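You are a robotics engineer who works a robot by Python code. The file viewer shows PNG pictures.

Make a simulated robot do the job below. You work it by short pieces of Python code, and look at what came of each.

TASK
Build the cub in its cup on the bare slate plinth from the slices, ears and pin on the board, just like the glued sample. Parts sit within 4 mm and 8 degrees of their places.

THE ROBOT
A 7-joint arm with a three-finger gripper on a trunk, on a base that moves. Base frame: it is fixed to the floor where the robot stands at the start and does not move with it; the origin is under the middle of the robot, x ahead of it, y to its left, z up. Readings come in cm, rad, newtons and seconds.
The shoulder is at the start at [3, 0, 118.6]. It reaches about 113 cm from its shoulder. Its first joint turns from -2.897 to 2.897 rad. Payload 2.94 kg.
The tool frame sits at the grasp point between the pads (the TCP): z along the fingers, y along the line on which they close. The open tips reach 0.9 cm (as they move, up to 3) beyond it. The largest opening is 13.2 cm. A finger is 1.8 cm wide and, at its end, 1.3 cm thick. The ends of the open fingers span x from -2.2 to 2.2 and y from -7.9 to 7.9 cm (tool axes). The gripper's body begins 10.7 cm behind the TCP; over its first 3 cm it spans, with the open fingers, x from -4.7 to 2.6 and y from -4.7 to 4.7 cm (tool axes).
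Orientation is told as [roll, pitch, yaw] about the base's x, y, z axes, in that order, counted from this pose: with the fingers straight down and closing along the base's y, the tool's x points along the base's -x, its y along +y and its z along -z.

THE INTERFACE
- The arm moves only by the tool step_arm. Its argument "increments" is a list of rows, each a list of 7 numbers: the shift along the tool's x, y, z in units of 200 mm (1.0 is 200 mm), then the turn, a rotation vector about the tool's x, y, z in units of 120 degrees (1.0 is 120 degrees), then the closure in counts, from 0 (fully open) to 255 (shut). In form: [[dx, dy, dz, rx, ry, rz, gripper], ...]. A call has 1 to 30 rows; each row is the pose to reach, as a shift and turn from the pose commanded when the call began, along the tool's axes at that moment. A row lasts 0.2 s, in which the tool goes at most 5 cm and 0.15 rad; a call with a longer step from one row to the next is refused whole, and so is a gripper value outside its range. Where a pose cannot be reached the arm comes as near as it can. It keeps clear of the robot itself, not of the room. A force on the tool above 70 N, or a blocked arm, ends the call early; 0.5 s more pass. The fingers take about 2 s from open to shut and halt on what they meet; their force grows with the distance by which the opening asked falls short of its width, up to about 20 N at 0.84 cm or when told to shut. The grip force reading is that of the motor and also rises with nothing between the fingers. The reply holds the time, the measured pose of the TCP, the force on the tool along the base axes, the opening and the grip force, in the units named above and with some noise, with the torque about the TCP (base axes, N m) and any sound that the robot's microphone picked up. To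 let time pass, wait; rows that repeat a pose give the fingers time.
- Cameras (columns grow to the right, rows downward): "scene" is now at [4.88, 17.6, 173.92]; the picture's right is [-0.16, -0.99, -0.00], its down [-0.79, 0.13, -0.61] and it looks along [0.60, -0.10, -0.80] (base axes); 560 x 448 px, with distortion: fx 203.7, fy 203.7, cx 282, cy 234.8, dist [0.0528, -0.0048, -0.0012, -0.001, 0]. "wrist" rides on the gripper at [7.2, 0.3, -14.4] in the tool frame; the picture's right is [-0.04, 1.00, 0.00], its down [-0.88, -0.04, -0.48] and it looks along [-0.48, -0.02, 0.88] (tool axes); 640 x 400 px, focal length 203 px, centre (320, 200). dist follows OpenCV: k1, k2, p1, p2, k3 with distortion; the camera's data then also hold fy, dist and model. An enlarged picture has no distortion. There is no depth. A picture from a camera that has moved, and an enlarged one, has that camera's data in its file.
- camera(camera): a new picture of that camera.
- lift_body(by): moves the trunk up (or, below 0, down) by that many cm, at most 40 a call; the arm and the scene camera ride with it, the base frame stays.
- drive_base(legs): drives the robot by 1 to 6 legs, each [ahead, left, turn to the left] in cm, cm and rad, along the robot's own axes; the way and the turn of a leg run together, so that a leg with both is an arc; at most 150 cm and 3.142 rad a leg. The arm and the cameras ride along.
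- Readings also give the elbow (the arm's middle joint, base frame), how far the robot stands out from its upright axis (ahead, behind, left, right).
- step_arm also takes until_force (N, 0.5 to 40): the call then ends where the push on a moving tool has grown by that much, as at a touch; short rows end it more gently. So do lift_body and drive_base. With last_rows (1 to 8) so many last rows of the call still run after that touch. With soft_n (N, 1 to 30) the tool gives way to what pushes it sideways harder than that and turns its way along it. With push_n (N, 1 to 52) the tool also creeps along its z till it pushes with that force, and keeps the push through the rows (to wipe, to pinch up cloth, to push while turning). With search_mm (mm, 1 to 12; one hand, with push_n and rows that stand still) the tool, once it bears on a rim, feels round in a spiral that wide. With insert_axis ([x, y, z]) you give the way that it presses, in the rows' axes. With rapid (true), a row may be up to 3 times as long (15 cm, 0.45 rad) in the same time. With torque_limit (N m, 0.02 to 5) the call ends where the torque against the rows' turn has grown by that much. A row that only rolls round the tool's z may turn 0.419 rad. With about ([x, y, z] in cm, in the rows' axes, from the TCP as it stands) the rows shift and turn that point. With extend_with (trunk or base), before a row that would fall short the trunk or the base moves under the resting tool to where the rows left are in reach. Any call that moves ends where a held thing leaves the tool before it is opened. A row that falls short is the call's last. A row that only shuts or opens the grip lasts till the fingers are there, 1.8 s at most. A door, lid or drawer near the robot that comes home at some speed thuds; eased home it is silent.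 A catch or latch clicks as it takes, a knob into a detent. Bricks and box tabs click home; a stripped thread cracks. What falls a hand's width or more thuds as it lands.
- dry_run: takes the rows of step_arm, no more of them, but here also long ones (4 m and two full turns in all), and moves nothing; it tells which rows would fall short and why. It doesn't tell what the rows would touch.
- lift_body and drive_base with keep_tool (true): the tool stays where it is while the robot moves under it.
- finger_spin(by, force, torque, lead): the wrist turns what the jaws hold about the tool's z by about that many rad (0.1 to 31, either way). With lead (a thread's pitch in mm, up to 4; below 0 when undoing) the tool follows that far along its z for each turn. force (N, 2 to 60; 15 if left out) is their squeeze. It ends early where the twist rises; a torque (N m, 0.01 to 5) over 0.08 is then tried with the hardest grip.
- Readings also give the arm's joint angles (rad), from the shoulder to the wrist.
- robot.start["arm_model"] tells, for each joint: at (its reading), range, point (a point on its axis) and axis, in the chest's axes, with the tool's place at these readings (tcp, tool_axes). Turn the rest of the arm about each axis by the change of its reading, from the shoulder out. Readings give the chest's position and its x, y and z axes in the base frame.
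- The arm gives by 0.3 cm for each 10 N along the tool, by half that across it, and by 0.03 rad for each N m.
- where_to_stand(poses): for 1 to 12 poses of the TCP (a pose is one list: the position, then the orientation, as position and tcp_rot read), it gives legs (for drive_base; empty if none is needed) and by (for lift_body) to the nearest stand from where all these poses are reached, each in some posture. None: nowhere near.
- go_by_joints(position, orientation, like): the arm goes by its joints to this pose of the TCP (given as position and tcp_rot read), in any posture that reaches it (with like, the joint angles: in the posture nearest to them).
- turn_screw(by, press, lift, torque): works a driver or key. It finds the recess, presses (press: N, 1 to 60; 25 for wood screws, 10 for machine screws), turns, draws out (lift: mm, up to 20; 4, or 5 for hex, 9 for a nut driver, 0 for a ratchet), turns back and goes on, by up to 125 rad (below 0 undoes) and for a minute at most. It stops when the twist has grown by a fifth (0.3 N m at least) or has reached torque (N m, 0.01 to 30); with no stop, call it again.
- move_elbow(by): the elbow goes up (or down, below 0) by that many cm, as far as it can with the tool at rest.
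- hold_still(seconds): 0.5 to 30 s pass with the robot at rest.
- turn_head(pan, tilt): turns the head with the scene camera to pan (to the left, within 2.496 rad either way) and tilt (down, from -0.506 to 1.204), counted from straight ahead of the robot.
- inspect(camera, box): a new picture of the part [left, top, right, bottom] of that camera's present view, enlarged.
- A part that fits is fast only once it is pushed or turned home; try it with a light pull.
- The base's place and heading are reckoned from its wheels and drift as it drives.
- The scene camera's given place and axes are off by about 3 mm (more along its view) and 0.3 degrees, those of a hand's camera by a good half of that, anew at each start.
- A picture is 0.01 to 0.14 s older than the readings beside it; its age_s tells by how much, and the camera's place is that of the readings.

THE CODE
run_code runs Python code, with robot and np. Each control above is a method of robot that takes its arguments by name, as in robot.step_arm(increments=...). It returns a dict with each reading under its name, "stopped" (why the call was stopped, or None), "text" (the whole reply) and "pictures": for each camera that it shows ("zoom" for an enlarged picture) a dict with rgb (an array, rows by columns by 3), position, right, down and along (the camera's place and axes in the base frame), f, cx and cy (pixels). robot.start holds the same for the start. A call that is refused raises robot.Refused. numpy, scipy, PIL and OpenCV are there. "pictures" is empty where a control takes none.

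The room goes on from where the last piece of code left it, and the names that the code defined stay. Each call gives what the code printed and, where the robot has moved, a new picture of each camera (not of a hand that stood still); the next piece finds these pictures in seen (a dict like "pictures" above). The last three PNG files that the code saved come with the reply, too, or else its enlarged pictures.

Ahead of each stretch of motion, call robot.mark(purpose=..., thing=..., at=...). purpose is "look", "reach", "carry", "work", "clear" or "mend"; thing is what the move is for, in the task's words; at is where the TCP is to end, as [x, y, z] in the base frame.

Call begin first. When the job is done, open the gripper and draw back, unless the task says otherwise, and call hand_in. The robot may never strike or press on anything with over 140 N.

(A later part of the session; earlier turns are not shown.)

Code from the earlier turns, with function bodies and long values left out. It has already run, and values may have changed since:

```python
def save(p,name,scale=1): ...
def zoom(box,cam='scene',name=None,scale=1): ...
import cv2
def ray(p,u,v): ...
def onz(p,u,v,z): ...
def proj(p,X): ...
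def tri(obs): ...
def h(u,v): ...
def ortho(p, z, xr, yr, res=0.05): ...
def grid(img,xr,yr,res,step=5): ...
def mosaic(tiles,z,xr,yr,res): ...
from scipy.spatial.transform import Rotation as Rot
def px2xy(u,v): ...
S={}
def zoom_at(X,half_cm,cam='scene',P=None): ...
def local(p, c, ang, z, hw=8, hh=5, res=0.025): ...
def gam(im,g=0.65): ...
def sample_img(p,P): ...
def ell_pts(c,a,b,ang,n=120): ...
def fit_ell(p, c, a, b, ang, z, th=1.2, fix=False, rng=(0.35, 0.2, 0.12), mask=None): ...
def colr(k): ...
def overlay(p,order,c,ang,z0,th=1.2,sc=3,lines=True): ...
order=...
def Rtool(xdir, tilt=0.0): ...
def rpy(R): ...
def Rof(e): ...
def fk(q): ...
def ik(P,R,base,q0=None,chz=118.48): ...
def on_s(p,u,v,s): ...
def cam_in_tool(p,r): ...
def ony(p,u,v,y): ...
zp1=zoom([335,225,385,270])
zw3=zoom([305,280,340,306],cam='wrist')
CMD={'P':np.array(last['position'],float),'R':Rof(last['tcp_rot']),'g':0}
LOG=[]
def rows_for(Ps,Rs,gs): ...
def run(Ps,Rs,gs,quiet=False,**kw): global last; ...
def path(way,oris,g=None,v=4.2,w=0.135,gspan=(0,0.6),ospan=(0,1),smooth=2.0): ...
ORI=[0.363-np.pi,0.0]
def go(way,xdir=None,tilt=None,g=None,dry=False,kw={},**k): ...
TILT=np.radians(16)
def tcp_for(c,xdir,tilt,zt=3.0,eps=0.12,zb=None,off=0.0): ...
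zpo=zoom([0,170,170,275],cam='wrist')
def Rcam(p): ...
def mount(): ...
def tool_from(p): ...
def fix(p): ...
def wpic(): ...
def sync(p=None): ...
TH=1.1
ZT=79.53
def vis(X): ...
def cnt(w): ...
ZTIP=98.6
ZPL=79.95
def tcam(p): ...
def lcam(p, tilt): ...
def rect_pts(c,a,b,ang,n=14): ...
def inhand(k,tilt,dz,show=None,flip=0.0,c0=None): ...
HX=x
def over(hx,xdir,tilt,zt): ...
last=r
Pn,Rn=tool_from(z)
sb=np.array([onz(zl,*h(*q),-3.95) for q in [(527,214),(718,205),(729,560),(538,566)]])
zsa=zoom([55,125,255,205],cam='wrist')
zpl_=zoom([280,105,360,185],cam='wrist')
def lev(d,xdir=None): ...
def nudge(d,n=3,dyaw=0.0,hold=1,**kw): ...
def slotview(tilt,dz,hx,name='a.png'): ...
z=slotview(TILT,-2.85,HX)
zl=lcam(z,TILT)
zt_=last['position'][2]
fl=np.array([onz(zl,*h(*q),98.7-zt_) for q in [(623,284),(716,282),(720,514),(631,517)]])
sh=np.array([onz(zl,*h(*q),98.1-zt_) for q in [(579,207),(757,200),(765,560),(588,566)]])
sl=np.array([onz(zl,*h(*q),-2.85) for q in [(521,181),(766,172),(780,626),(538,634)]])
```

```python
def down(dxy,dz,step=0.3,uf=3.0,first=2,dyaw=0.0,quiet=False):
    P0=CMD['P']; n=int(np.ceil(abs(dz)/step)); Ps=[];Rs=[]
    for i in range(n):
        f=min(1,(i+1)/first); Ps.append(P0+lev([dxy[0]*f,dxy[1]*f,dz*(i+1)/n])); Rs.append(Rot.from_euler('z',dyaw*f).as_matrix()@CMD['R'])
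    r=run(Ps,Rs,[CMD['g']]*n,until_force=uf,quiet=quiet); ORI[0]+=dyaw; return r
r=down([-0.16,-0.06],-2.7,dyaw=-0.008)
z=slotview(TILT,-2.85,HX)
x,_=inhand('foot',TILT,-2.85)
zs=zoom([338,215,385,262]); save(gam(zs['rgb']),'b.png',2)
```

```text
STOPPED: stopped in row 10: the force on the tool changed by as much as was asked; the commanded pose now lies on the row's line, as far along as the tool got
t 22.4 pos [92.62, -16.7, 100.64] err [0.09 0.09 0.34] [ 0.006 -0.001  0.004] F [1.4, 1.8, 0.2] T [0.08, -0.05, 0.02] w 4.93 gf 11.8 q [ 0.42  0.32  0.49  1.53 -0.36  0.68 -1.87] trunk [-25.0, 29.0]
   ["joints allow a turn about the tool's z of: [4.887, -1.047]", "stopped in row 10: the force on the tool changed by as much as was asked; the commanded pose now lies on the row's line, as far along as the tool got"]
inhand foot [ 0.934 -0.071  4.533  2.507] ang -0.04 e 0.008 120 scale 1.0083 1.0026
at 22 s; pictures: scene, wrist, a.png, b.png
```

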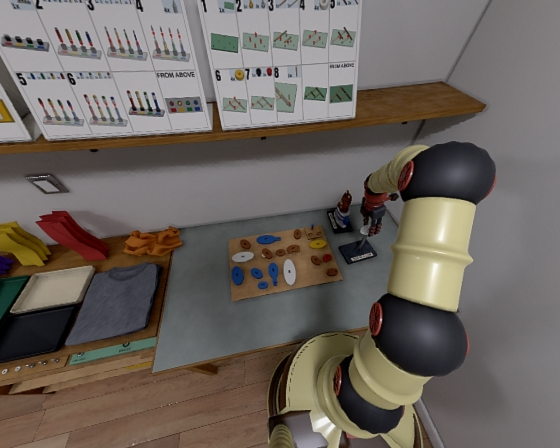

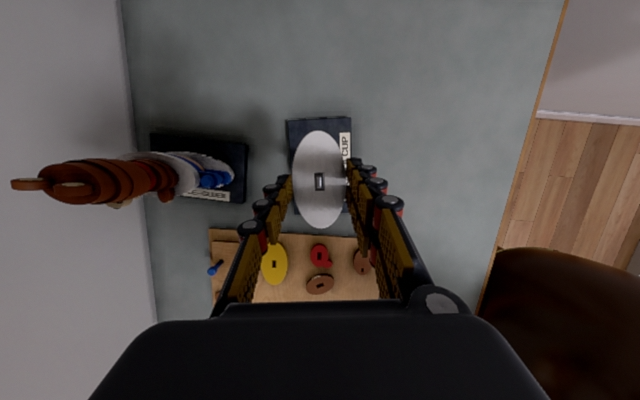

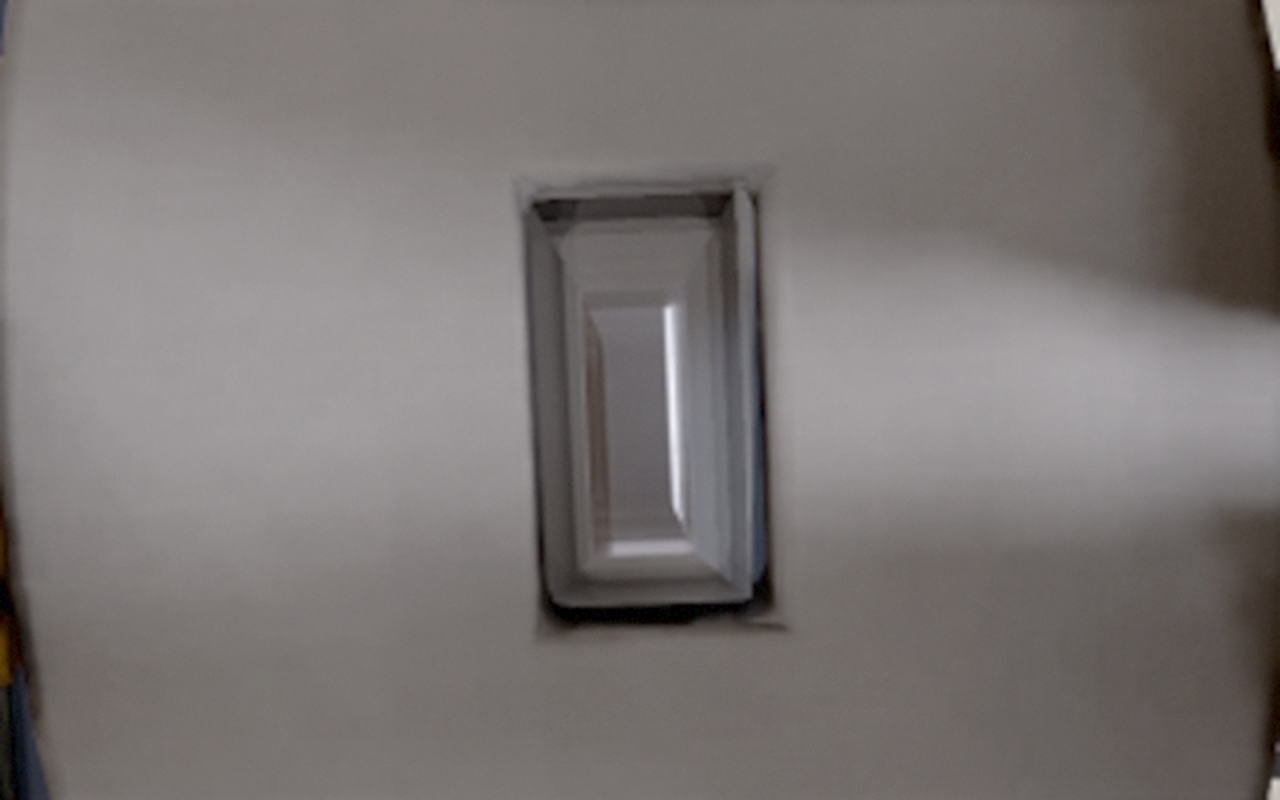

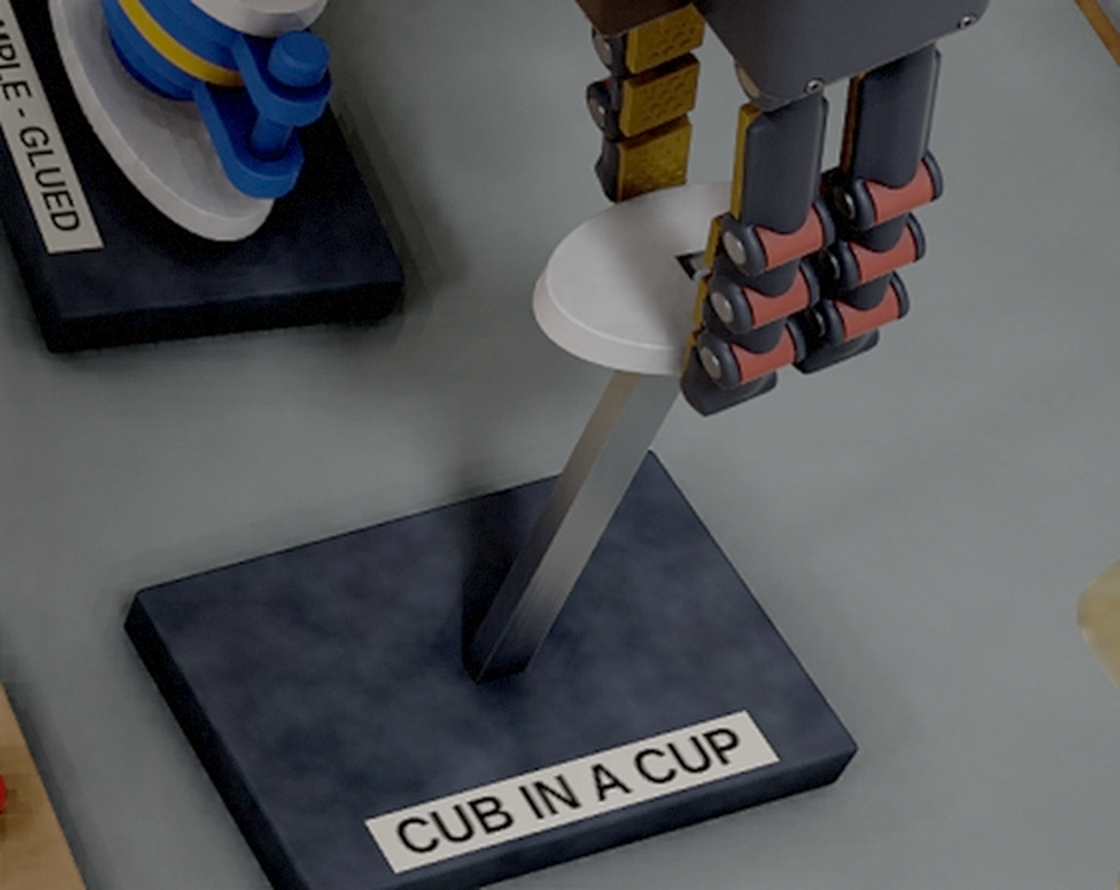

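```python
import re
def run(Ps,Rs,gs,quiet=False,**kw):
    global last
    rows=rows_for(Ps,Rs,gs); P0=CMD['P'].copy()
    r=robot.step_arm(increments=rows,**kw); last=r
    M=np.array(r['position'],float)
    if r['stopped']:
        print('STOPPED:',r['stopped'])
        A=np.vstack([P0,Ps]); best=None
        for i in range(len(Ps)):
            d=A[i+1]-A[i]; t=np.clip((M-A[i])@d/max(d@d,1e-9),0,1); q=A[i]+t*d
            if best is None or np.linalg.norm(q-M)<best[0]: best=(np.linalg.norm(q-M),q,i)
        CMD.update(P=best[1],R=Rs[best[2]],g=gs[best[2]])
    else: CMD.update(P=np.array(Ps[-1],float),R=Rs[-1],g=gs[-1])
    LOG.append((dict(CMD),{k:v for k,v in r.items() if k!='pictures'}))
    if not quiet:
        e=M-CMD['P']; er=Rot.from_matrix(Rof(r['tcp_rot'])@CMD['R'].T).as_rotvec()
        print('t',r['time'],'pos',r['position'],'err',e.round(2),er.round(3),'F',r['wrist_force'],'T',r['wrist_torque'],'w',r['gripper_width'],'gf',r['grip_force'],'q',np.round(r['joint angles'],2),'trunk',r['trunk travel left (down, up)'][0])
        extra=[l for l in r['text'].split('\n') if l.split(':')[0] not in ('time','position','tcp_rot','wrist_force','wrist_torque','gripper_width','grip_force','joint angles','elbow','trunk travel left (down, up)','robot x, y, heading','stands out','chest position','chest axes','head pan, tilt',"joints allow a turn about the tool's z of") and not l.startswith('stopped')]
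        if extra: print('  ',extra)
    return r
CMD.update(P=np.array([92.53,-16.79,100.62]),R=Rtool(*ORI))
P0=CMD['P'].copy(); Ps=[P0+lev([-0.01,0.05,-0.5*(i+1)]) for i in range(21)]
r=run(Ps,[CMD['R']]*21,[CMD['g']]*21,soft_n=1.5,until_force=5)
z=zoom([255,110,385,320],cam='wrist'); save(gam(z['rgb']),'a.png',2)
zs=zoom([335,200,390,262]); save(gam(zs['rgb']),'b.png',2)
```

```text
t 27.0 pos [92.68, -16.69, 90.39] err [0.11 0.07 0.27] [-0.    -0.003  0.007] F [-0.6, 2.6, 2.2] T [0.04, 0.0, 0.04] w 4.93 gf 11.8 q [ 0.42  0.44  0.57  1.49 -0.48  0.53 -1.74] trunk -25.0
at 27 s; pictures: scene, wrist, a.png, b.png
```

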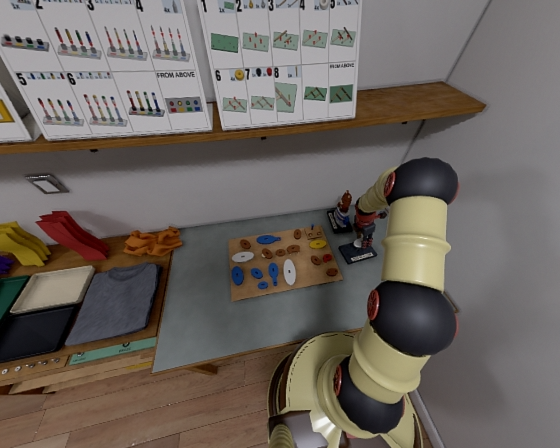

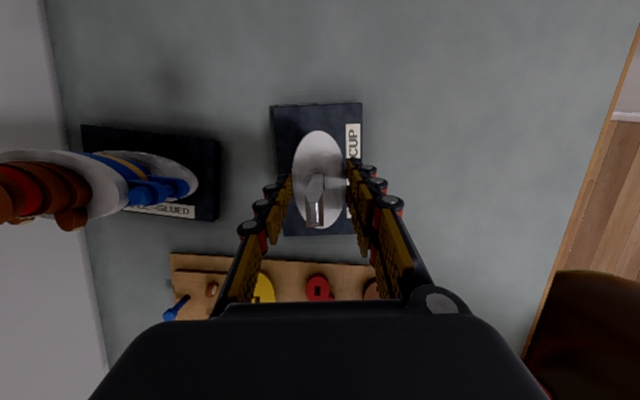

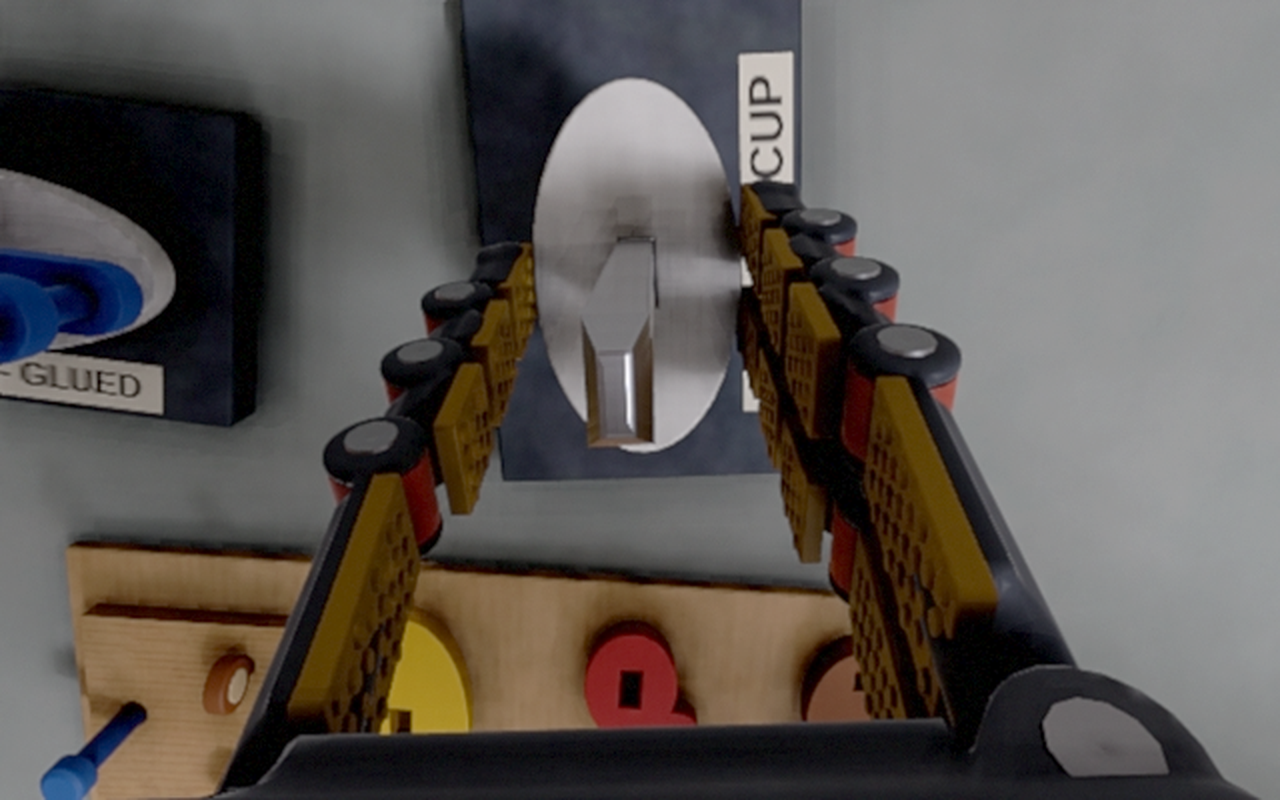

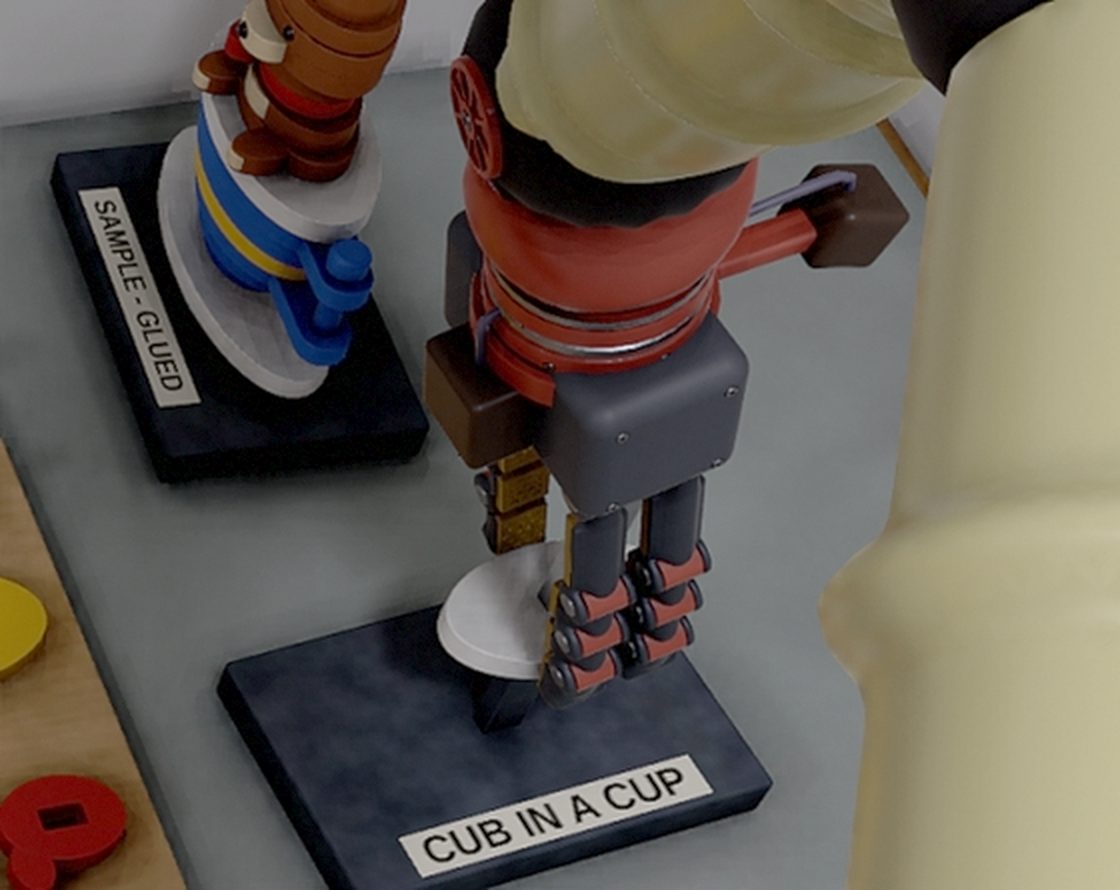

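```python
zl=lcam(z,TILT)
for zz in (98.0,97.6,97.2,96.8):
    sh=np.array([onz(zl,*h(*q),zz-90.39) for q in [(582,322),(650,320),(654,442),(588,446)]]); print(zz,sh.mean(0).round(3),round(sh[0,0]-sh[3,0],3),round(sh[0,1]-sh[1,1],3), np.mean([onz(zl,*h(*q),zz+0.6-90.39) for q in [(598,351),(634,350),(636,432),(599,433)]],0).round(3))
Rl=Rtool(0,TILT)
for zt_ in (87,85,83.85):
    print(zt_,[ (Rl.T@np.array([0.94+dx,0,zz-zt_])).round(2) for dx,zz in ((-0.8,97.6),(0.8,97.6),(0.5,98.3))])
print('palm edge in level frame',Rl@np.array([2.6,0,-10.7]))
```

```text
98.0 [ 1.066 -0.036  7.61 ] 1.415 0.736 [ 1.142 -0.045  8.21 ]
97.6 [ 0.957 -0.015  7.21 ] 1.484 0.772 [ 1.028 -0.023  7.81 ]
97.2 [0.847 0.007 6.81 ] 1.553 0.808 [ 9.14e-01 -1.00e-03  7.41e+00]
96.8 [0.738 0.028 6.41 ] 1.622 0.843 [0.8   0.022 7.01 ]
87 [array([  3.06,   0.  , -10.15]), array([ 4.59,  0.  , -9.71]), array([  4.5 ,   0.  , -10.47])]
85 [array([  3.61,   0.  , -12.07]), array([  5.15,   0.  , -11.63]), array([  5.05,   0.  , -12.39])]
83.85 [array([  3.92,   0.  , -13.18]), array([  5.46,   0.  , -12.74]), array([  5.37,   0.  , -13.49])]
palm edge in level frame [-0.4500393   0.         11.00215727]
at 27 s; pictures: none, as the robot has not moved
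```

```python
P0=CMD['P'].copy(); zs_=list(np.linspace(P0[2],84.5,12)[1:])+list(np.arange(84.3,83.2,-0.15))
Ps=[np.array([P0[0],P0[1]+0.04,zz]) for zz in zs_]
r=run(Ps,[CMD['R']]*len(Ps),[CMD['g']]*len(Ps),soft_n=1.5,until_force=5)
z=zoom([235,90,405,400],cam='wrist'); save(gam(z['rgb']),'a.png',2)
zs=zoom([332,205,387,267]); save(gam(zs['rgb']),'b.png',2)
```

```text
t 31.1 pos [92.64, -16.58, 83.54] err [0.07 0.14 0.29] [-0.001 -0.004  0.007] F [1.6, 3.2, 1.7] T [0.05, -0.05, 0.02] w 4.93 gf 11.9 q [ 0.42  0.54  0.63  1.43 -0.56  0.45 -1.64] trunk -25.0
at 31 s; pictures: scene, wrist, a.png, b.png
```

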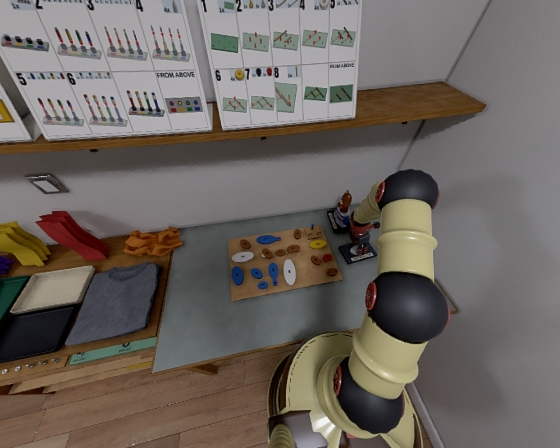

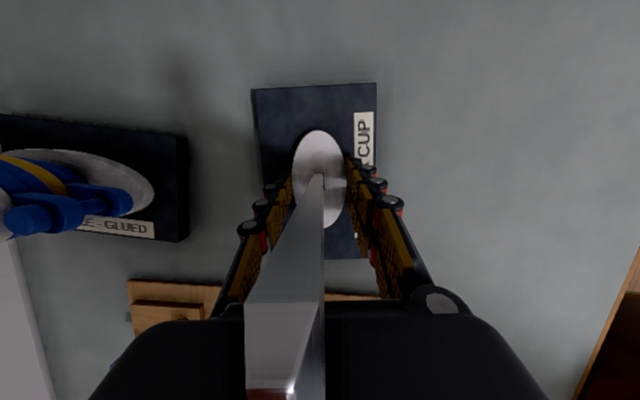

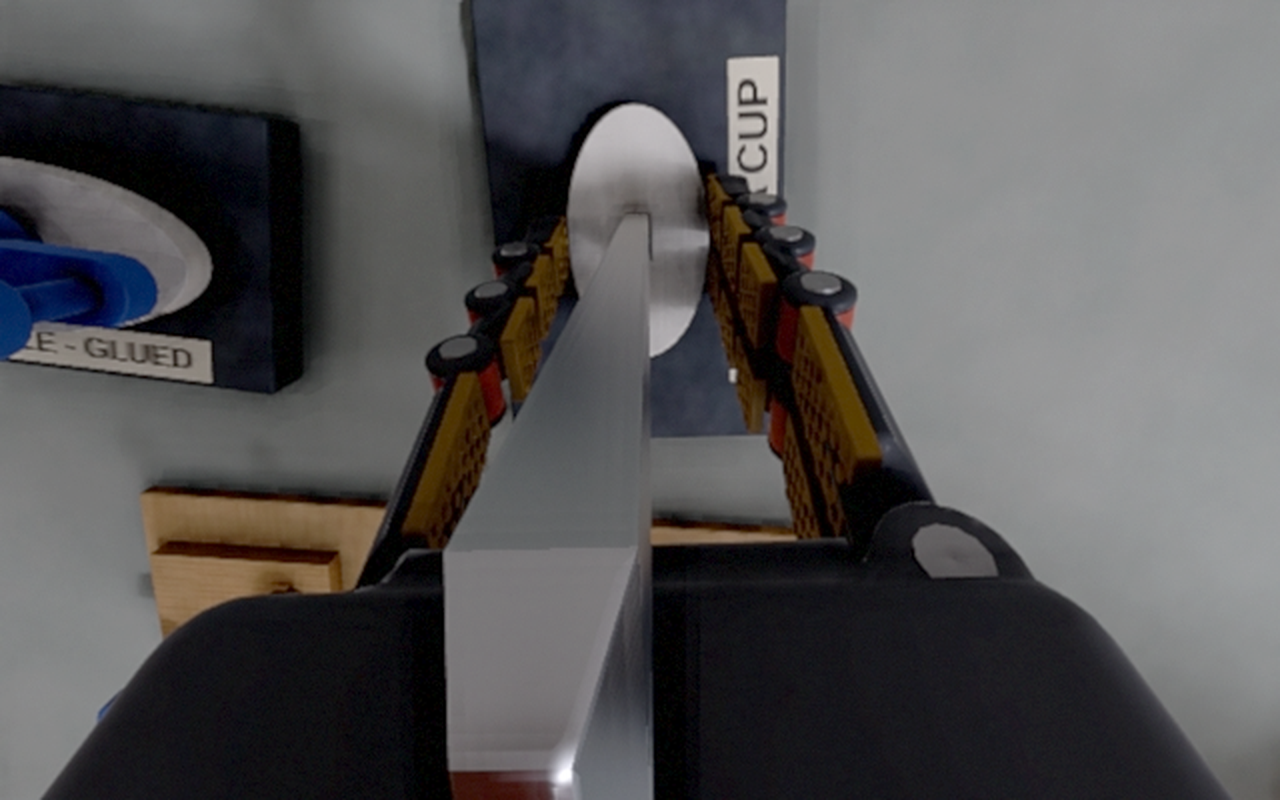

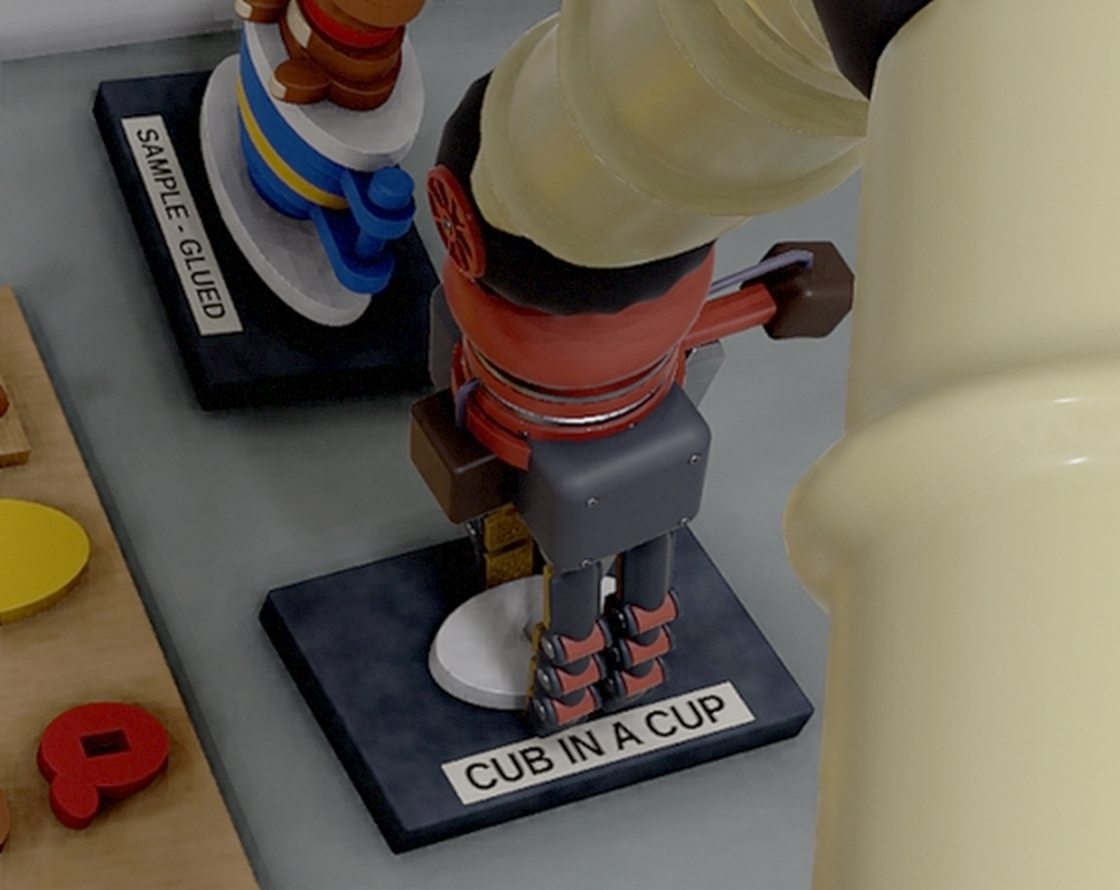

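```python
zf_=fix(z)
for zz in (79.4,79.7,80.0): print(zz,np.linalg.norm(onz(zf_,*h(727,58),zz)-onz(zf_,*h(778,56),zz)).round(3),np.linalg.norm(onz(zf_,*h(471,2),zz)-onz(zf_,*h(787,2),zz)).round(3))
for k in S:
    if k!='foot': S[k]['c']=S[k]['c']+np.array([-0.47,0.2])
S['saucer']['c']=np.array([73.05,16.35])
def resync_xy(): pass
def release(w,dz=0.0):
    g=cnt(w); return run([CMD['P']+[0,0,dz]]*1,[CMD['R']],[g],quiet=False)
def grasp_pose(k,xdir,tilt,zg):
    c=S[k]['c']; o=lev([2.85*np.tan(tilt)+(0.1 if tilt else 0),0,0],xdir); return np.array([c[0]-o[0],c[1]-o[1],zg])
robot.mark(purpose='clear',thing='small white slice (saucer foot)',at=[89.0,-10.0,90.0])
CMD['P']=CMD['P']+[0.03,0.06,0]
r=release(7.3)
xd=S['saucer']['ang']-np.pi; G=grasp_pose('saucer',xd,TILT,82.3); print(G)
robot.mark(purpose='reach',thing='large white slice (saucer)',at=G.round(1).tolist())
P0=CMD['P']
r=go([P0+[0,0,2.5],P0+lev([-9,0,7]),G+[1,-2,9],G+[0,0,4],G],xd,TILT,smooth=1.2,ospan=(0.2,0.85),v=3.8)
x,zz_=inhand('saucer',TILT,ZT-last['position'][2]); save(gam(zz_['rgb']),'a.png',2)
zs=zoom([332,205,387,267]); save(gam(zs['rgb']),'b.png',2)
```

```text
79.4 1.801 11.022
79.7 1.774 10.856
80.0 1.747 10.69
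t 32.5 pos [92.65, -16.62, 83.54] err [0.05 0.04 0.29] [ 0.001 -0.002  0.009] F [0.8, 0.1, -0.7] T [0.02, 0.02, 0.0] w 7.27 gf 0.0 q [ 0.42  0.54  0.63  1.43 -0.56  0.45 -1.64] trunk -25.0
   ['mean force: [0.01, 0.34, 0.22]']
[73.93089359 16.60559144 82.3       ]
t 37.6 pos [73.96, 16.47, 82.26] err [ 0.03 -0.14 -0.04] [0.001 0.004 0.006] F [0.4, -0.3, 0.3] T [0.02, 0.02, 0.01] w 7.27 gf 0.0 q [-0.1   0.51  0.69  1.44  0.07  0.78  0.11] trunk -25.0
inhand saucer [ 0.812 -0.101  7.209  3.008] ang -0.14 e 0.001 120 scale 0.9979 0.9972
at 38 s; pictures: scene, wrist, a.png, b.png
```

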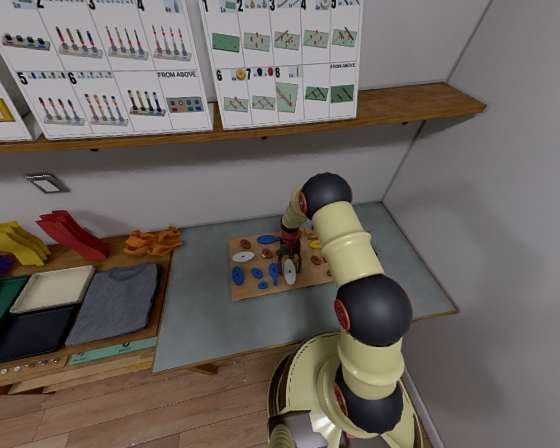

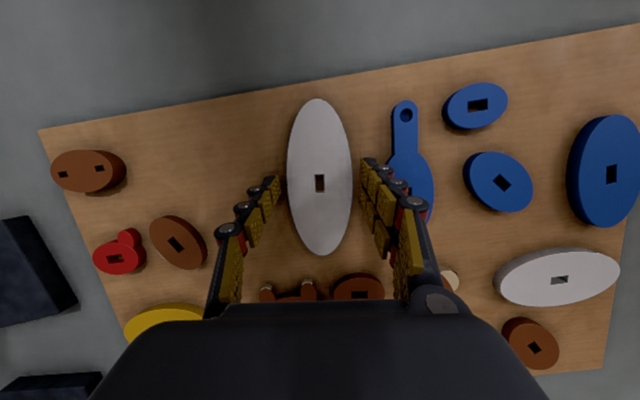

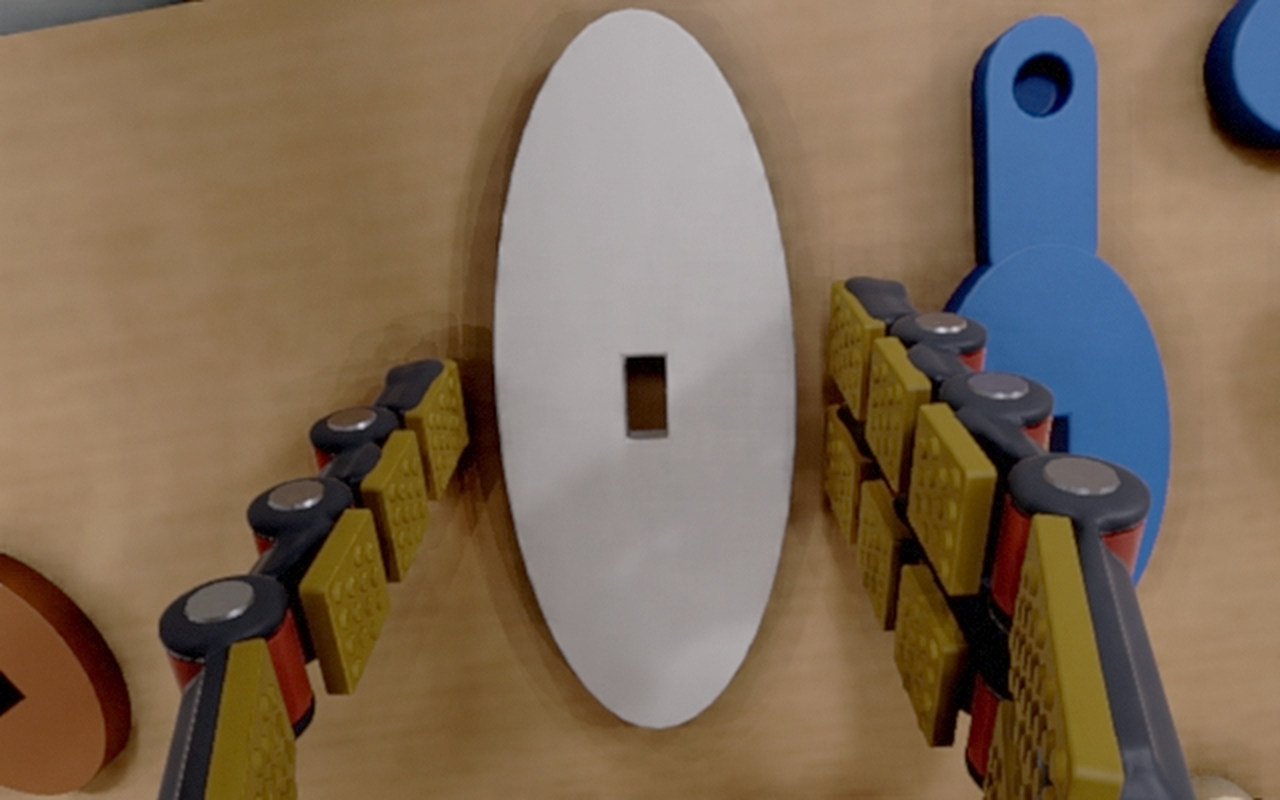

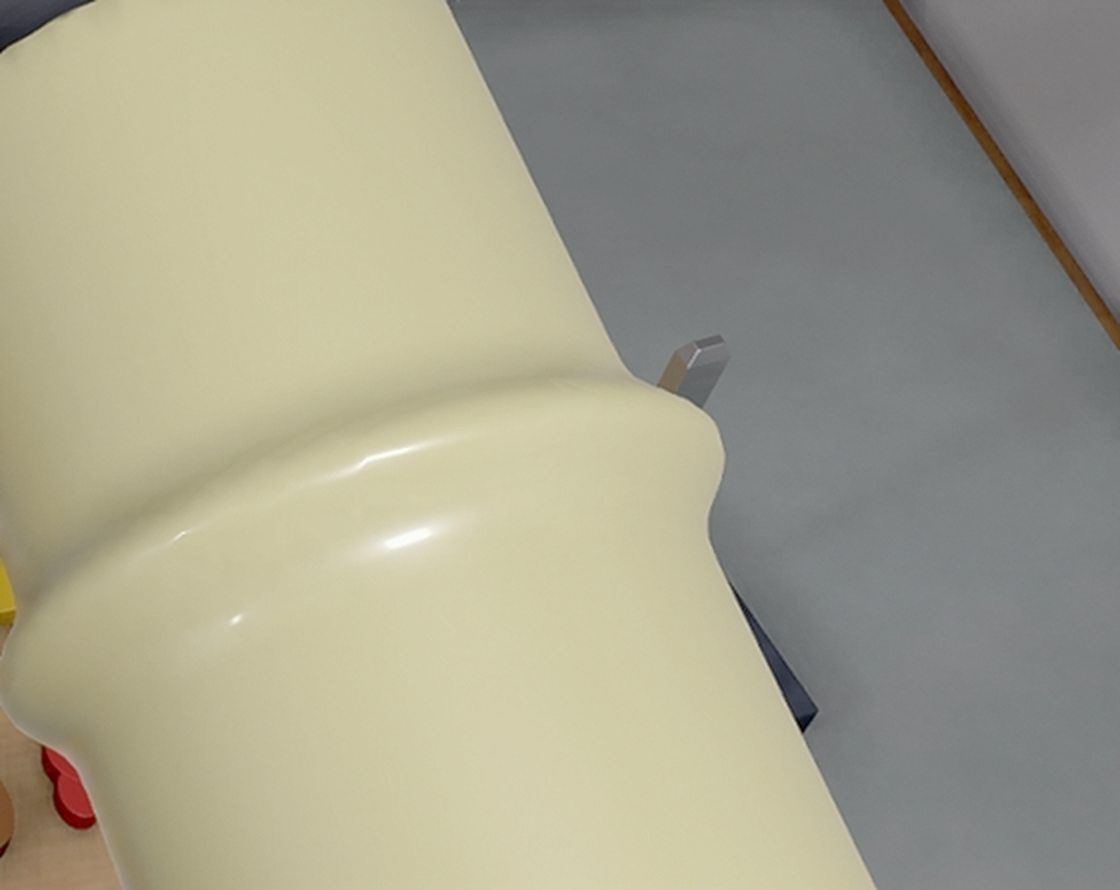

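```python
ZPL=79.45; ZSH=97.4; ZTIP=98.0; ZT=79.5
POST=np.array([92.98,-17.58]); PANG=np.radians(-60.8)-0.008
def bcam(p,r=None):
    # camera in the base frame from the mean of both pose readings and the corrected mount
    r=r or last; P1,R1=tool_from(p); P2=np.array(r['position']); R2=Rof(r['tcp_rot'])
    P=(P1+P2)/2; R=Rot.from_matrix([R1,R2]).mean().as_matrix(); d=tcam(p)
    d['position']=P+R@d['position']
    for k in ('right','down','along'): d[k]=R@d[k]
    return d
OBS={k:[] for k in S}
def bestfit(z,c,s,zz,th,fixd=True,ang=None,mask=None,sp=0.3):
    best=None
    for dx in (-sp,0,sp):
        for dy in (-sp,0,sp):
            x,e,n=fit_ell(z,c+np.array([dx,dy]),s['a'],s['b'],s['ang'] if ang is None else ang,zz,th=th,fix=fixd,rng=(0.3,0.15,0.1),mask=mask)
            if best is None or e-n*1e-4<best[1]-best[2]*1e-4: best=(x,e,n)
    return best
def survey(keys):
    W=bcam(wpic())
    for k in keys:
        s=S[k]; z=bcam(zoom_at([*s['c'],ZT],s['a']+1.5,'wrist',W))
        x,e,n=bestfit(z,s['c'],s,ZT+(0.3 if k=='top' else 0),1.05 if k!='top' else 1.4)
        print(' ',k,x[:2].round(2),'d',(x[:2]-s['c']).round(2),'dang',np.degrees(x[4]-s['ang']).round(1),round(e,3),n); OBS[k].append(x)
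survey(['blue_s','blue_m','rim','eyes','scarf','belly','top','blue_l'])
def grip(k,d=(0,0,0),sq=0.65,w=None):
    g=cnt((w or 2*S[k]['b'])-sq); P=CMD['P']+lev(d)
    if np.linalg.norm(d)>0.02: r=run([P]*3,[CMD['R']]*3,[CMD['g'],g,g])
    else: r=run([P]*2,[CMD['R']]*2,[g,g])
    return r
def postview(hx,tilt,name='a.png',ang=0.0):
    zt_=last['position'][2]; p=lcam(wpic(),tilt); z=lcam(zoom_at([hx[0],hx[1],ZSH-zt_],1.7,'wrist',p),tilt)
    res=0.004; c=np.array(hx[:2])
    im=np.ascontiguousarray(gam(local(z,c,0.0,ZSH-zt_,hw=1.6,hh=1.2,res=res)))
    def px(X): return (int(round((X[0]-c[0]+1.6)/res)),int(round((-(X[1]-c[1])+1.2)/res)))
    Rz=np.array([[np.cos(hx[4]),-np.sin(hx[4])],[np.sin(hx[4]),np.cos(hx[4])]])
    for a,b,zz,col in ((0.76,0.39,ZSH,(0,255,0)),(0.475,0.185,ZTIP,(255,0,255))):
        if abs(ang)>1: a,b=b,a
        for sx in (-1,1):
            for sy in (-1,1):
                X=np.array([*(c+Rz@[sx*a,sy*b]),zz-zt_]); o=z['position']; X=o+(X-o)*(ZSH-zt_-o[2])/(X[2]-o[2])
                cv2.drawMarker(im,px(X),col,0,14,1)
    cv2.putText(im,'right=+X  up=+Y  25px=1mm',(5,15),0,0.5,(255,255,0),1); save(im,name); return z
def carry(k,hx,tilt,dzb,xdir=None,way=None):
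    # dzb: how far the slice's underside hangs below the TCP
    xdir=PANG if xdir is None else xdir
    xp=xdir-hx[4]; H=over(hx,xp,tilt,ZTIP+0.8+dzb); P0=CMD['P']
    d=H-P0; d[2]=0; u=d/np.linalg.norm(d)
    way=[P0+[0,0,5],P0+0.35*d+[0,0,(H[2]-P0[2])*0.85],H-u*9+[0,0,2.2],H+[0,0,2.0],H]
    return go(way,xp,tilt,smooth=1.3,ospan=(0.1,0.85),v=4)
r=grip('saucer',(-0.08,-0.02,0.0)); DZ=ZT-last['position'][2]
HX,_=inhand('saucer',TILT,DZ)
robot.mark(purpose='carry',thing='large white slice (saucer)',at=[92.6,-16.7,84.5])
r=carry('saucer',HX,TILT,-DZ+TH)
HX,_=inhand('saucer',TILT,DZ); z=postview(HX,TILT)
```

```text
blue_s [63.42 27.78] d [ 0.17 -0.27] dang 5.2 0.017 120
  blue_m [68.91 32.53] d [ 0.06 -0.29] dang -0.8 0.008 120
  rim [76.64 42.38] d [ 0.01 -0.3 ] dang 0.1 0.015 120
  eyes [84.89 43.78] d [ 0.01 -0.24] dang -0.6 0.009 120
  scarf [85.6  -1.77] d [ 0.02 -0.01] dang 0.9 0.01 120
  belly [82.5   4.06] d [ 0.02 -0.08] dang -0.3 0.01 120
  top [77.27 -4.78] d [0.08 0.  ] dang -0.4 0.009 120
  blue_l [65.79 41.68] d [ 0.05 -0.32] dang 0.1 0.012 120
t 39.1 pos [73.97, 16.67, 82.33] err [-0.03  0.02  0.03] [-0.002  0.004  0.006] F [-0.4, -1.0, 0.0] T [-0.01, 0.03, 0.0] w 5.95 gf 12.0 q [-0.1   0.51  0.69  1.44  0.07  0.78  0.12] trunk -25.0
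   ['mean force: [-0.36, 0.11, 0.33]']
inhand saucer [ 0.884 -0.051  7.231  3.019] ang -0.18 e 0.001 120 scale 1.001 1.0007
t 43.9 pos [92.48, -16.75, 102.79] err [-0.12  0.03  0.06] [-0.001 -0.002  0.005] F [0.2, 1.2, 0.1] T [0.01, 0.0, 0.04] w 5.95 gf 11.9 q [ 0.42  0.28  0.5   1.51 -0.36  0.73 -1.88] trunk -25.0
inhand saucer [ 0.854 -0.069  7.231  2.995] ang -0.24 e 0.008 120 scale 1.001 0.9927
at 44 s; pictures: scene, wrist, a.png
```

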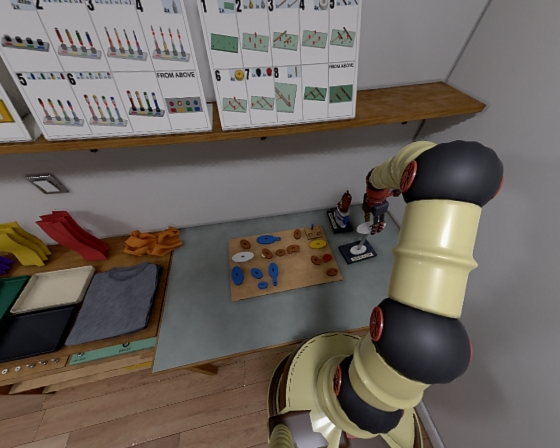

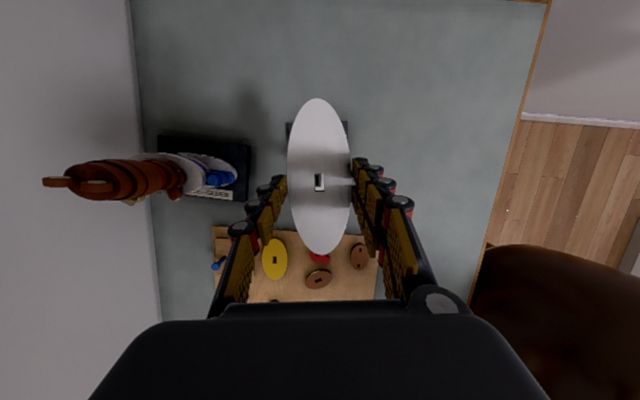

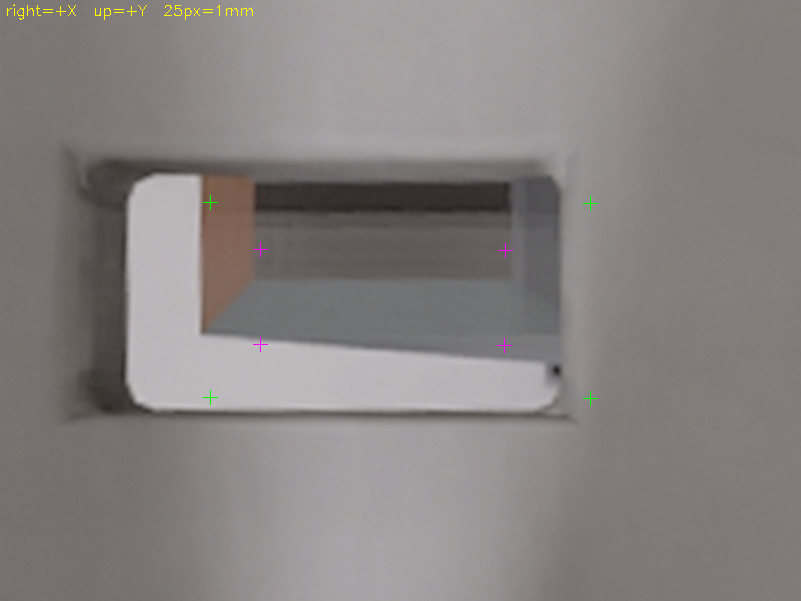

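```python
def thread(dxy,layer,dzb,dyaw=0.0,uf=6,soft=1.5,extra=-0.2,zend=None):
    P0=CMD['P'].copy(); zend=ZPL+layer*TH+dzb+extra if zend is None else zend
    zs_=[P0[2]-0.15,P0[2]-0.35]; z1=ZSH-0.3+dzb
    while zs_[-1]-0.35>max(z1,zend+0.6): zs_.append(zs_[-1]-0.35)
    n=int(np.ceil((zs_[-1]-zend-0.6)/1.0))
    if n>0: zs_+=list(np.linspace(zs_[-1],zend+0.6,n+1)[1:])
    zs_+=list(np.linspace(zs_[-1],zend,4)[1:])
    Ps=[];Rs=[]
    for i,zz in enumerate(zs_):
        f=min(1,(i+1)/2); P=P0+lev([dxy[0]*f,dxy[1]*f,0]); P[2]=zz; Ps.append(P); Rs.append(Rot.from_euler('z',dyaw*f).as_matrix()@CMD['R'])
    kw=dict(until_force=uf)
    if soft: kw['soft_n']=soft
    r=run(Ps,Rs,[CMD['g']]*len(Ps),**kw); ORI[0]+=dyaw
    print('   underside at',round(r['position'][2]-dzb,2),'layer at',round(ZPL+layer*TH,2),'post by reading',(np.array(r['position'])+lev([HX[0],HX[1],0]))[:2].round(2),'by cmd',(CMD['P']+lev([HX[0],HX[1],0]))[:2].round(2))
    return r
r=thread([0.0,0.25],1,-DZ+TH)
zs=zoom([332,205,387,267]); save(gam(zs['rgb']),'b.png',2)
```

```text
t 52.6 pos [92.69, -16.71, 84.57] err [-0.13 -0.05  0.29] [-0.002 -0.     0.004] F [0.0, -2.1, 1.7] T [-0.01, 0.05, 0.03] w 5.95 gf 11.9 q [ 0.42  0.51  0.65  1.41 -0.54  0.47 -1.66] trunk -25.0
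   underside at 80.64 layer at 80.55 post by reading [ 93.04 -17.49] by cmd [ 93.17 -17.44]
at 53 s; pictures: scene, wrist, b.png
```

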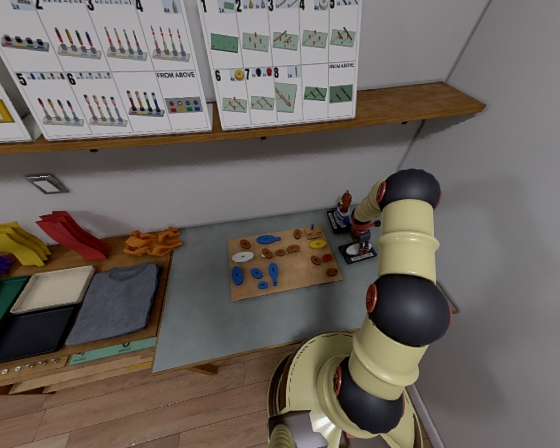

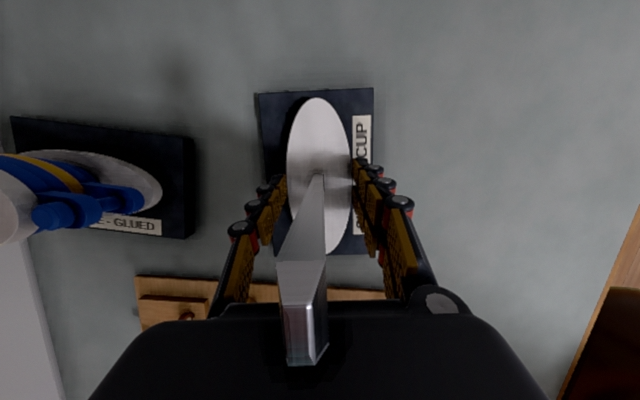

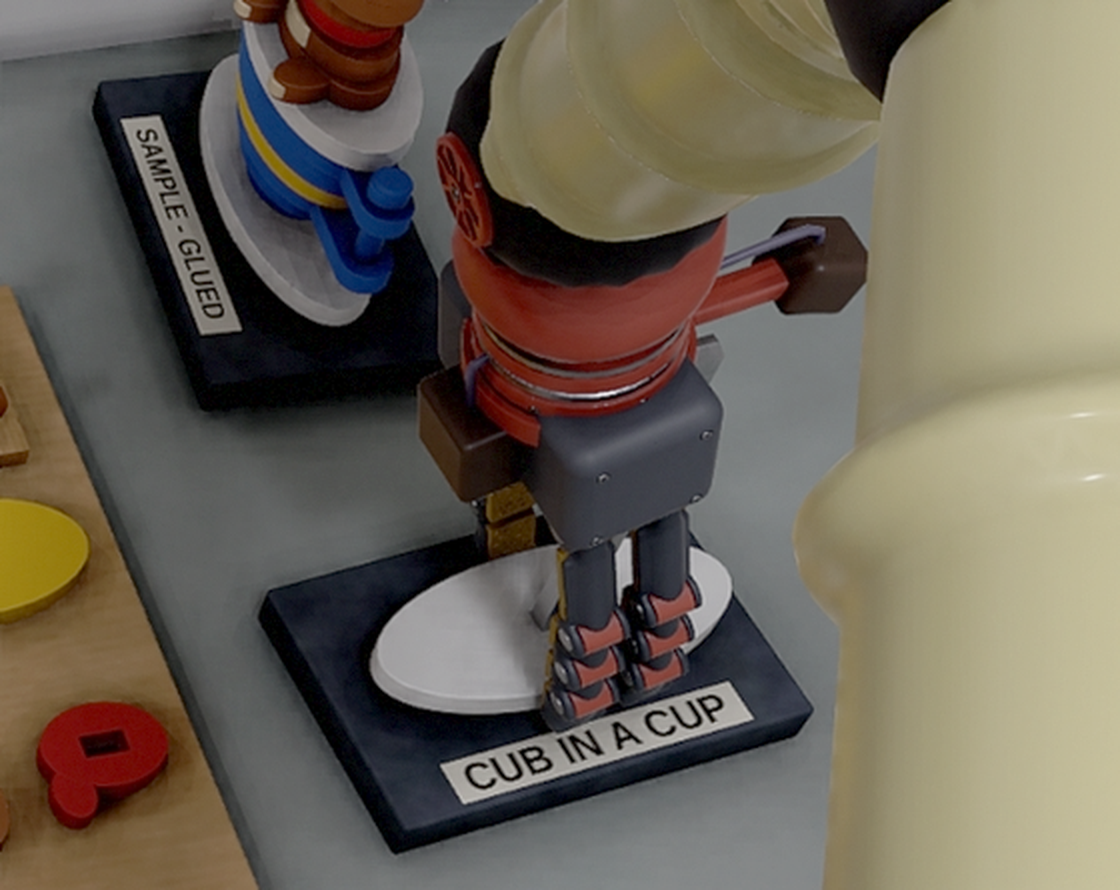

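```python
S['blue_s']['c']=np.array([63.35,27.85]); S['blue_m']['c']=np.array([68.88,32.62]); S['rim']['c']=np.array([76.63,42.5]); S['eyes']['c']=np.array([84.89,43.85]); S['blue_l']['c']=np.array([65.77,41.75])
S['blue_lh']['c']=np.array([72.22,24.72]); S['blue_sh']['c']+=[0,-0.12]; S['muzzle']['c']+=[0,-0.1]; S['bsmall']['c']+=[0,-0.08]
EXTRA={'blue_lh':[(6.3,0,2.2,1.1,0)],'blue_sh':[(6.8,0,1.6,1.1,0)],'legs':[(-2.25,-2.5,1.4,0.85,np.pi/2),(2.25,-2.5,1.4,0.85,np.pi/2)],'scarf':[(-1.6,-1.85,1.15,0.75,np.radians(60))],'muzzle':[(0,-2.3,1.35,1.05,0)]}
def outline(k):
    s=S[k]; P=[ell_pts(s['c'],s['a'],s['b'],s['ang'])[0]]
    for (u,v,a,b,an) in EXTRA.get(k,[]): P.append(ell_pts(s['c']+lev([u,v,0],s['ang'])[:2],a,b,s['ang']+an)[0])
    return np.vstack(P)
DONE=['foot','saucer']
def room(k,xdir,w,done=None,off=0.0):
    out=[]
    for j in S:
        if j==k or j in (done or DONE): continue
        q=outline(j)-S[k]['c']; c,s_=np.cos(xdir),np.sin(xdir); X=q[:,0]*c+q[:,1]*s_-off; Y=-q[:,0]*s_+q[:,1]*c
        for hx_,y0,y1,nm in ((0.9,w/2,w/2+1.35,'single'),(2.2,-w/2-1.35,-w/2,'double')):
            d=np.hypot(np.maximum(np.abs(X)-hx_,0),np.maximum(np.maximum(y0-Y,Y-y1),0)).min()
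            if d<1.5: out.append((j,nm,round(float(d),2)))
    return out
for i,k in enumerate(order[2:],2):
    s=S[k]; print(k,round(np.degrees(s['ang'])),room(k,s['ang'],2*s['b']+1.3,order[:i]),'| flipped',room(k,s['ang']+np.pi,2*s['b']+1.3,order[:i]))
def soft_sync(f=0.6):
    M=np.array(last['position']); e=M-CMD['P']; e[2]=0; CMD['P']=CMD['P']+f*e
    er=Rot.from_matrix(Rof(last['tcp_rot'])@CMD['R'].T).as_rotvec(); CMD['R']=Rot.from_rotvec(er*f*0.6).as_matrix()@CMD['R']
def goto_slice(k,xdir,tilt,zg,w=None,out=-9,up=2.5,rise=7,off=0.0):
    G=grasp_pose(k,xdir,tilt,zg)+lev([off,0,0],xdir); P0=CMD['P']; w=w or 2*S[k]['b']+1.3
    robot.mark(purpose='reach',thing=NAMES[k],at=G.round(1).tolist())
    A=P0+lev([out,0,rise]); d=G-A; d[2]=0; u=d/np.linalg.norm(d); L=np.linalg.norm(d)
    way=[P0+[0,0,up],A,G-u*min(3,L/3)+[0,0,8],G+[0,0,4],G]
    tot=up+np.hypot(out,rise-up)+L+10
    return go(way,xdir,tilt,g=cnt(w),gspan=(0.25,0.6),smooth=1.2,ospan=((up+np.hypot(out,rise-up)*0.8)/tot,1-6/tot),v=4.0)
NAMES={'foot':'small white slice','saucer':'large white slice (saucer)','blue_s':'smallest blue slice','blue_m':'second blue slice','blue_lh':'blue slice with the long handle','yellow':'yellow slice','blue_l':'large blue slice','blue_sh':'blue slice with the short handle','rim':'white rim slice','legs':'brown slice with the legs','belly':'brown slice with the belly','scarf':'red scarf slice','bsmall':'small brown chin slice','muzzle':'brown slice with the muzzle','eyes':'brown slice with the eyes','brow':'brown brow slice','top':'top slice of the head'}
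def letgo(k,w=None):
    robot.mark(purpose='clear',thing=NAMES[k],at=(CMD['P']+[0,0,2.5]).round(1).tolist())
    r=release(w or 2*S[k]['b']+1.3); soft_sync(); DONE.append(k); return r
letgo('saucer')
r=goto_slice('blue_s',S['blue_s']['ang'],TILT,82.4)
x,zz_=inhand('blue_s',TILT,ZT-last['position'][2]); save(gam(zz_['rgb']),'a.png')
```

```text
blue_s -67 [('blue_m', 'single', 0.24)] | flipped [('blue_m', 'double', 0.23)]
blue_m 66 [] | flipped []
blue_lh -160 [] | flipped []
yellow -67 [] | flipped []
blue_l 29 [] | flipped []
blue_sh -75 [] | flipped []
rim -67 [('eyes', 'single', 0.71)] | flipped [('eyes', 'double', 0.08)]
legs -67 [] | flipped []
belly 51 [('scarf', 'double', 0.0)] | flipped [('scarf', 'single', 0.37)]
scarf -69 [] | flipped []
bsmall -72 [] | flipped []
muzzle -127 [] | flipped []
eyes 57 [] | flipped []
brow 7 [] | flipped []
top -67 [] | flipped []
t 53.4 pos [92.7, -16.74, 84.55] err [-0.12 -0.08  0.27] [-0.001  0.     0.004] F [0.7, 0.4, -0.1] T [0.02, 0.02, -0.01] w 7.4 gf 0.0 q [ 0.42  0.52  0.65  1.41 -0.54  0.47 -1.66] trunk -25.0
   ['mean force: [-0.06, -0.12, 1.15]']
t 58.3 pos [62.74, 28.69, 82.55] err [-0.25 -0.    0.15] [ 0.     0.    -0.002] F [0.2, -0.2, 0.2] T [0.01, -0.04, 0.02] w 4.83 gf 0.0 q [-0.59  0.38  0.79  1.54 -0.41  0.62 -0.66] trunk -25.0
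inhand blue_s [1.372 0.175 2.512 1.809] ang 0.58 e 0.001 120 scale 1.0008 1.0294
at 58 s; pictures: scene, wrist, a.png
```

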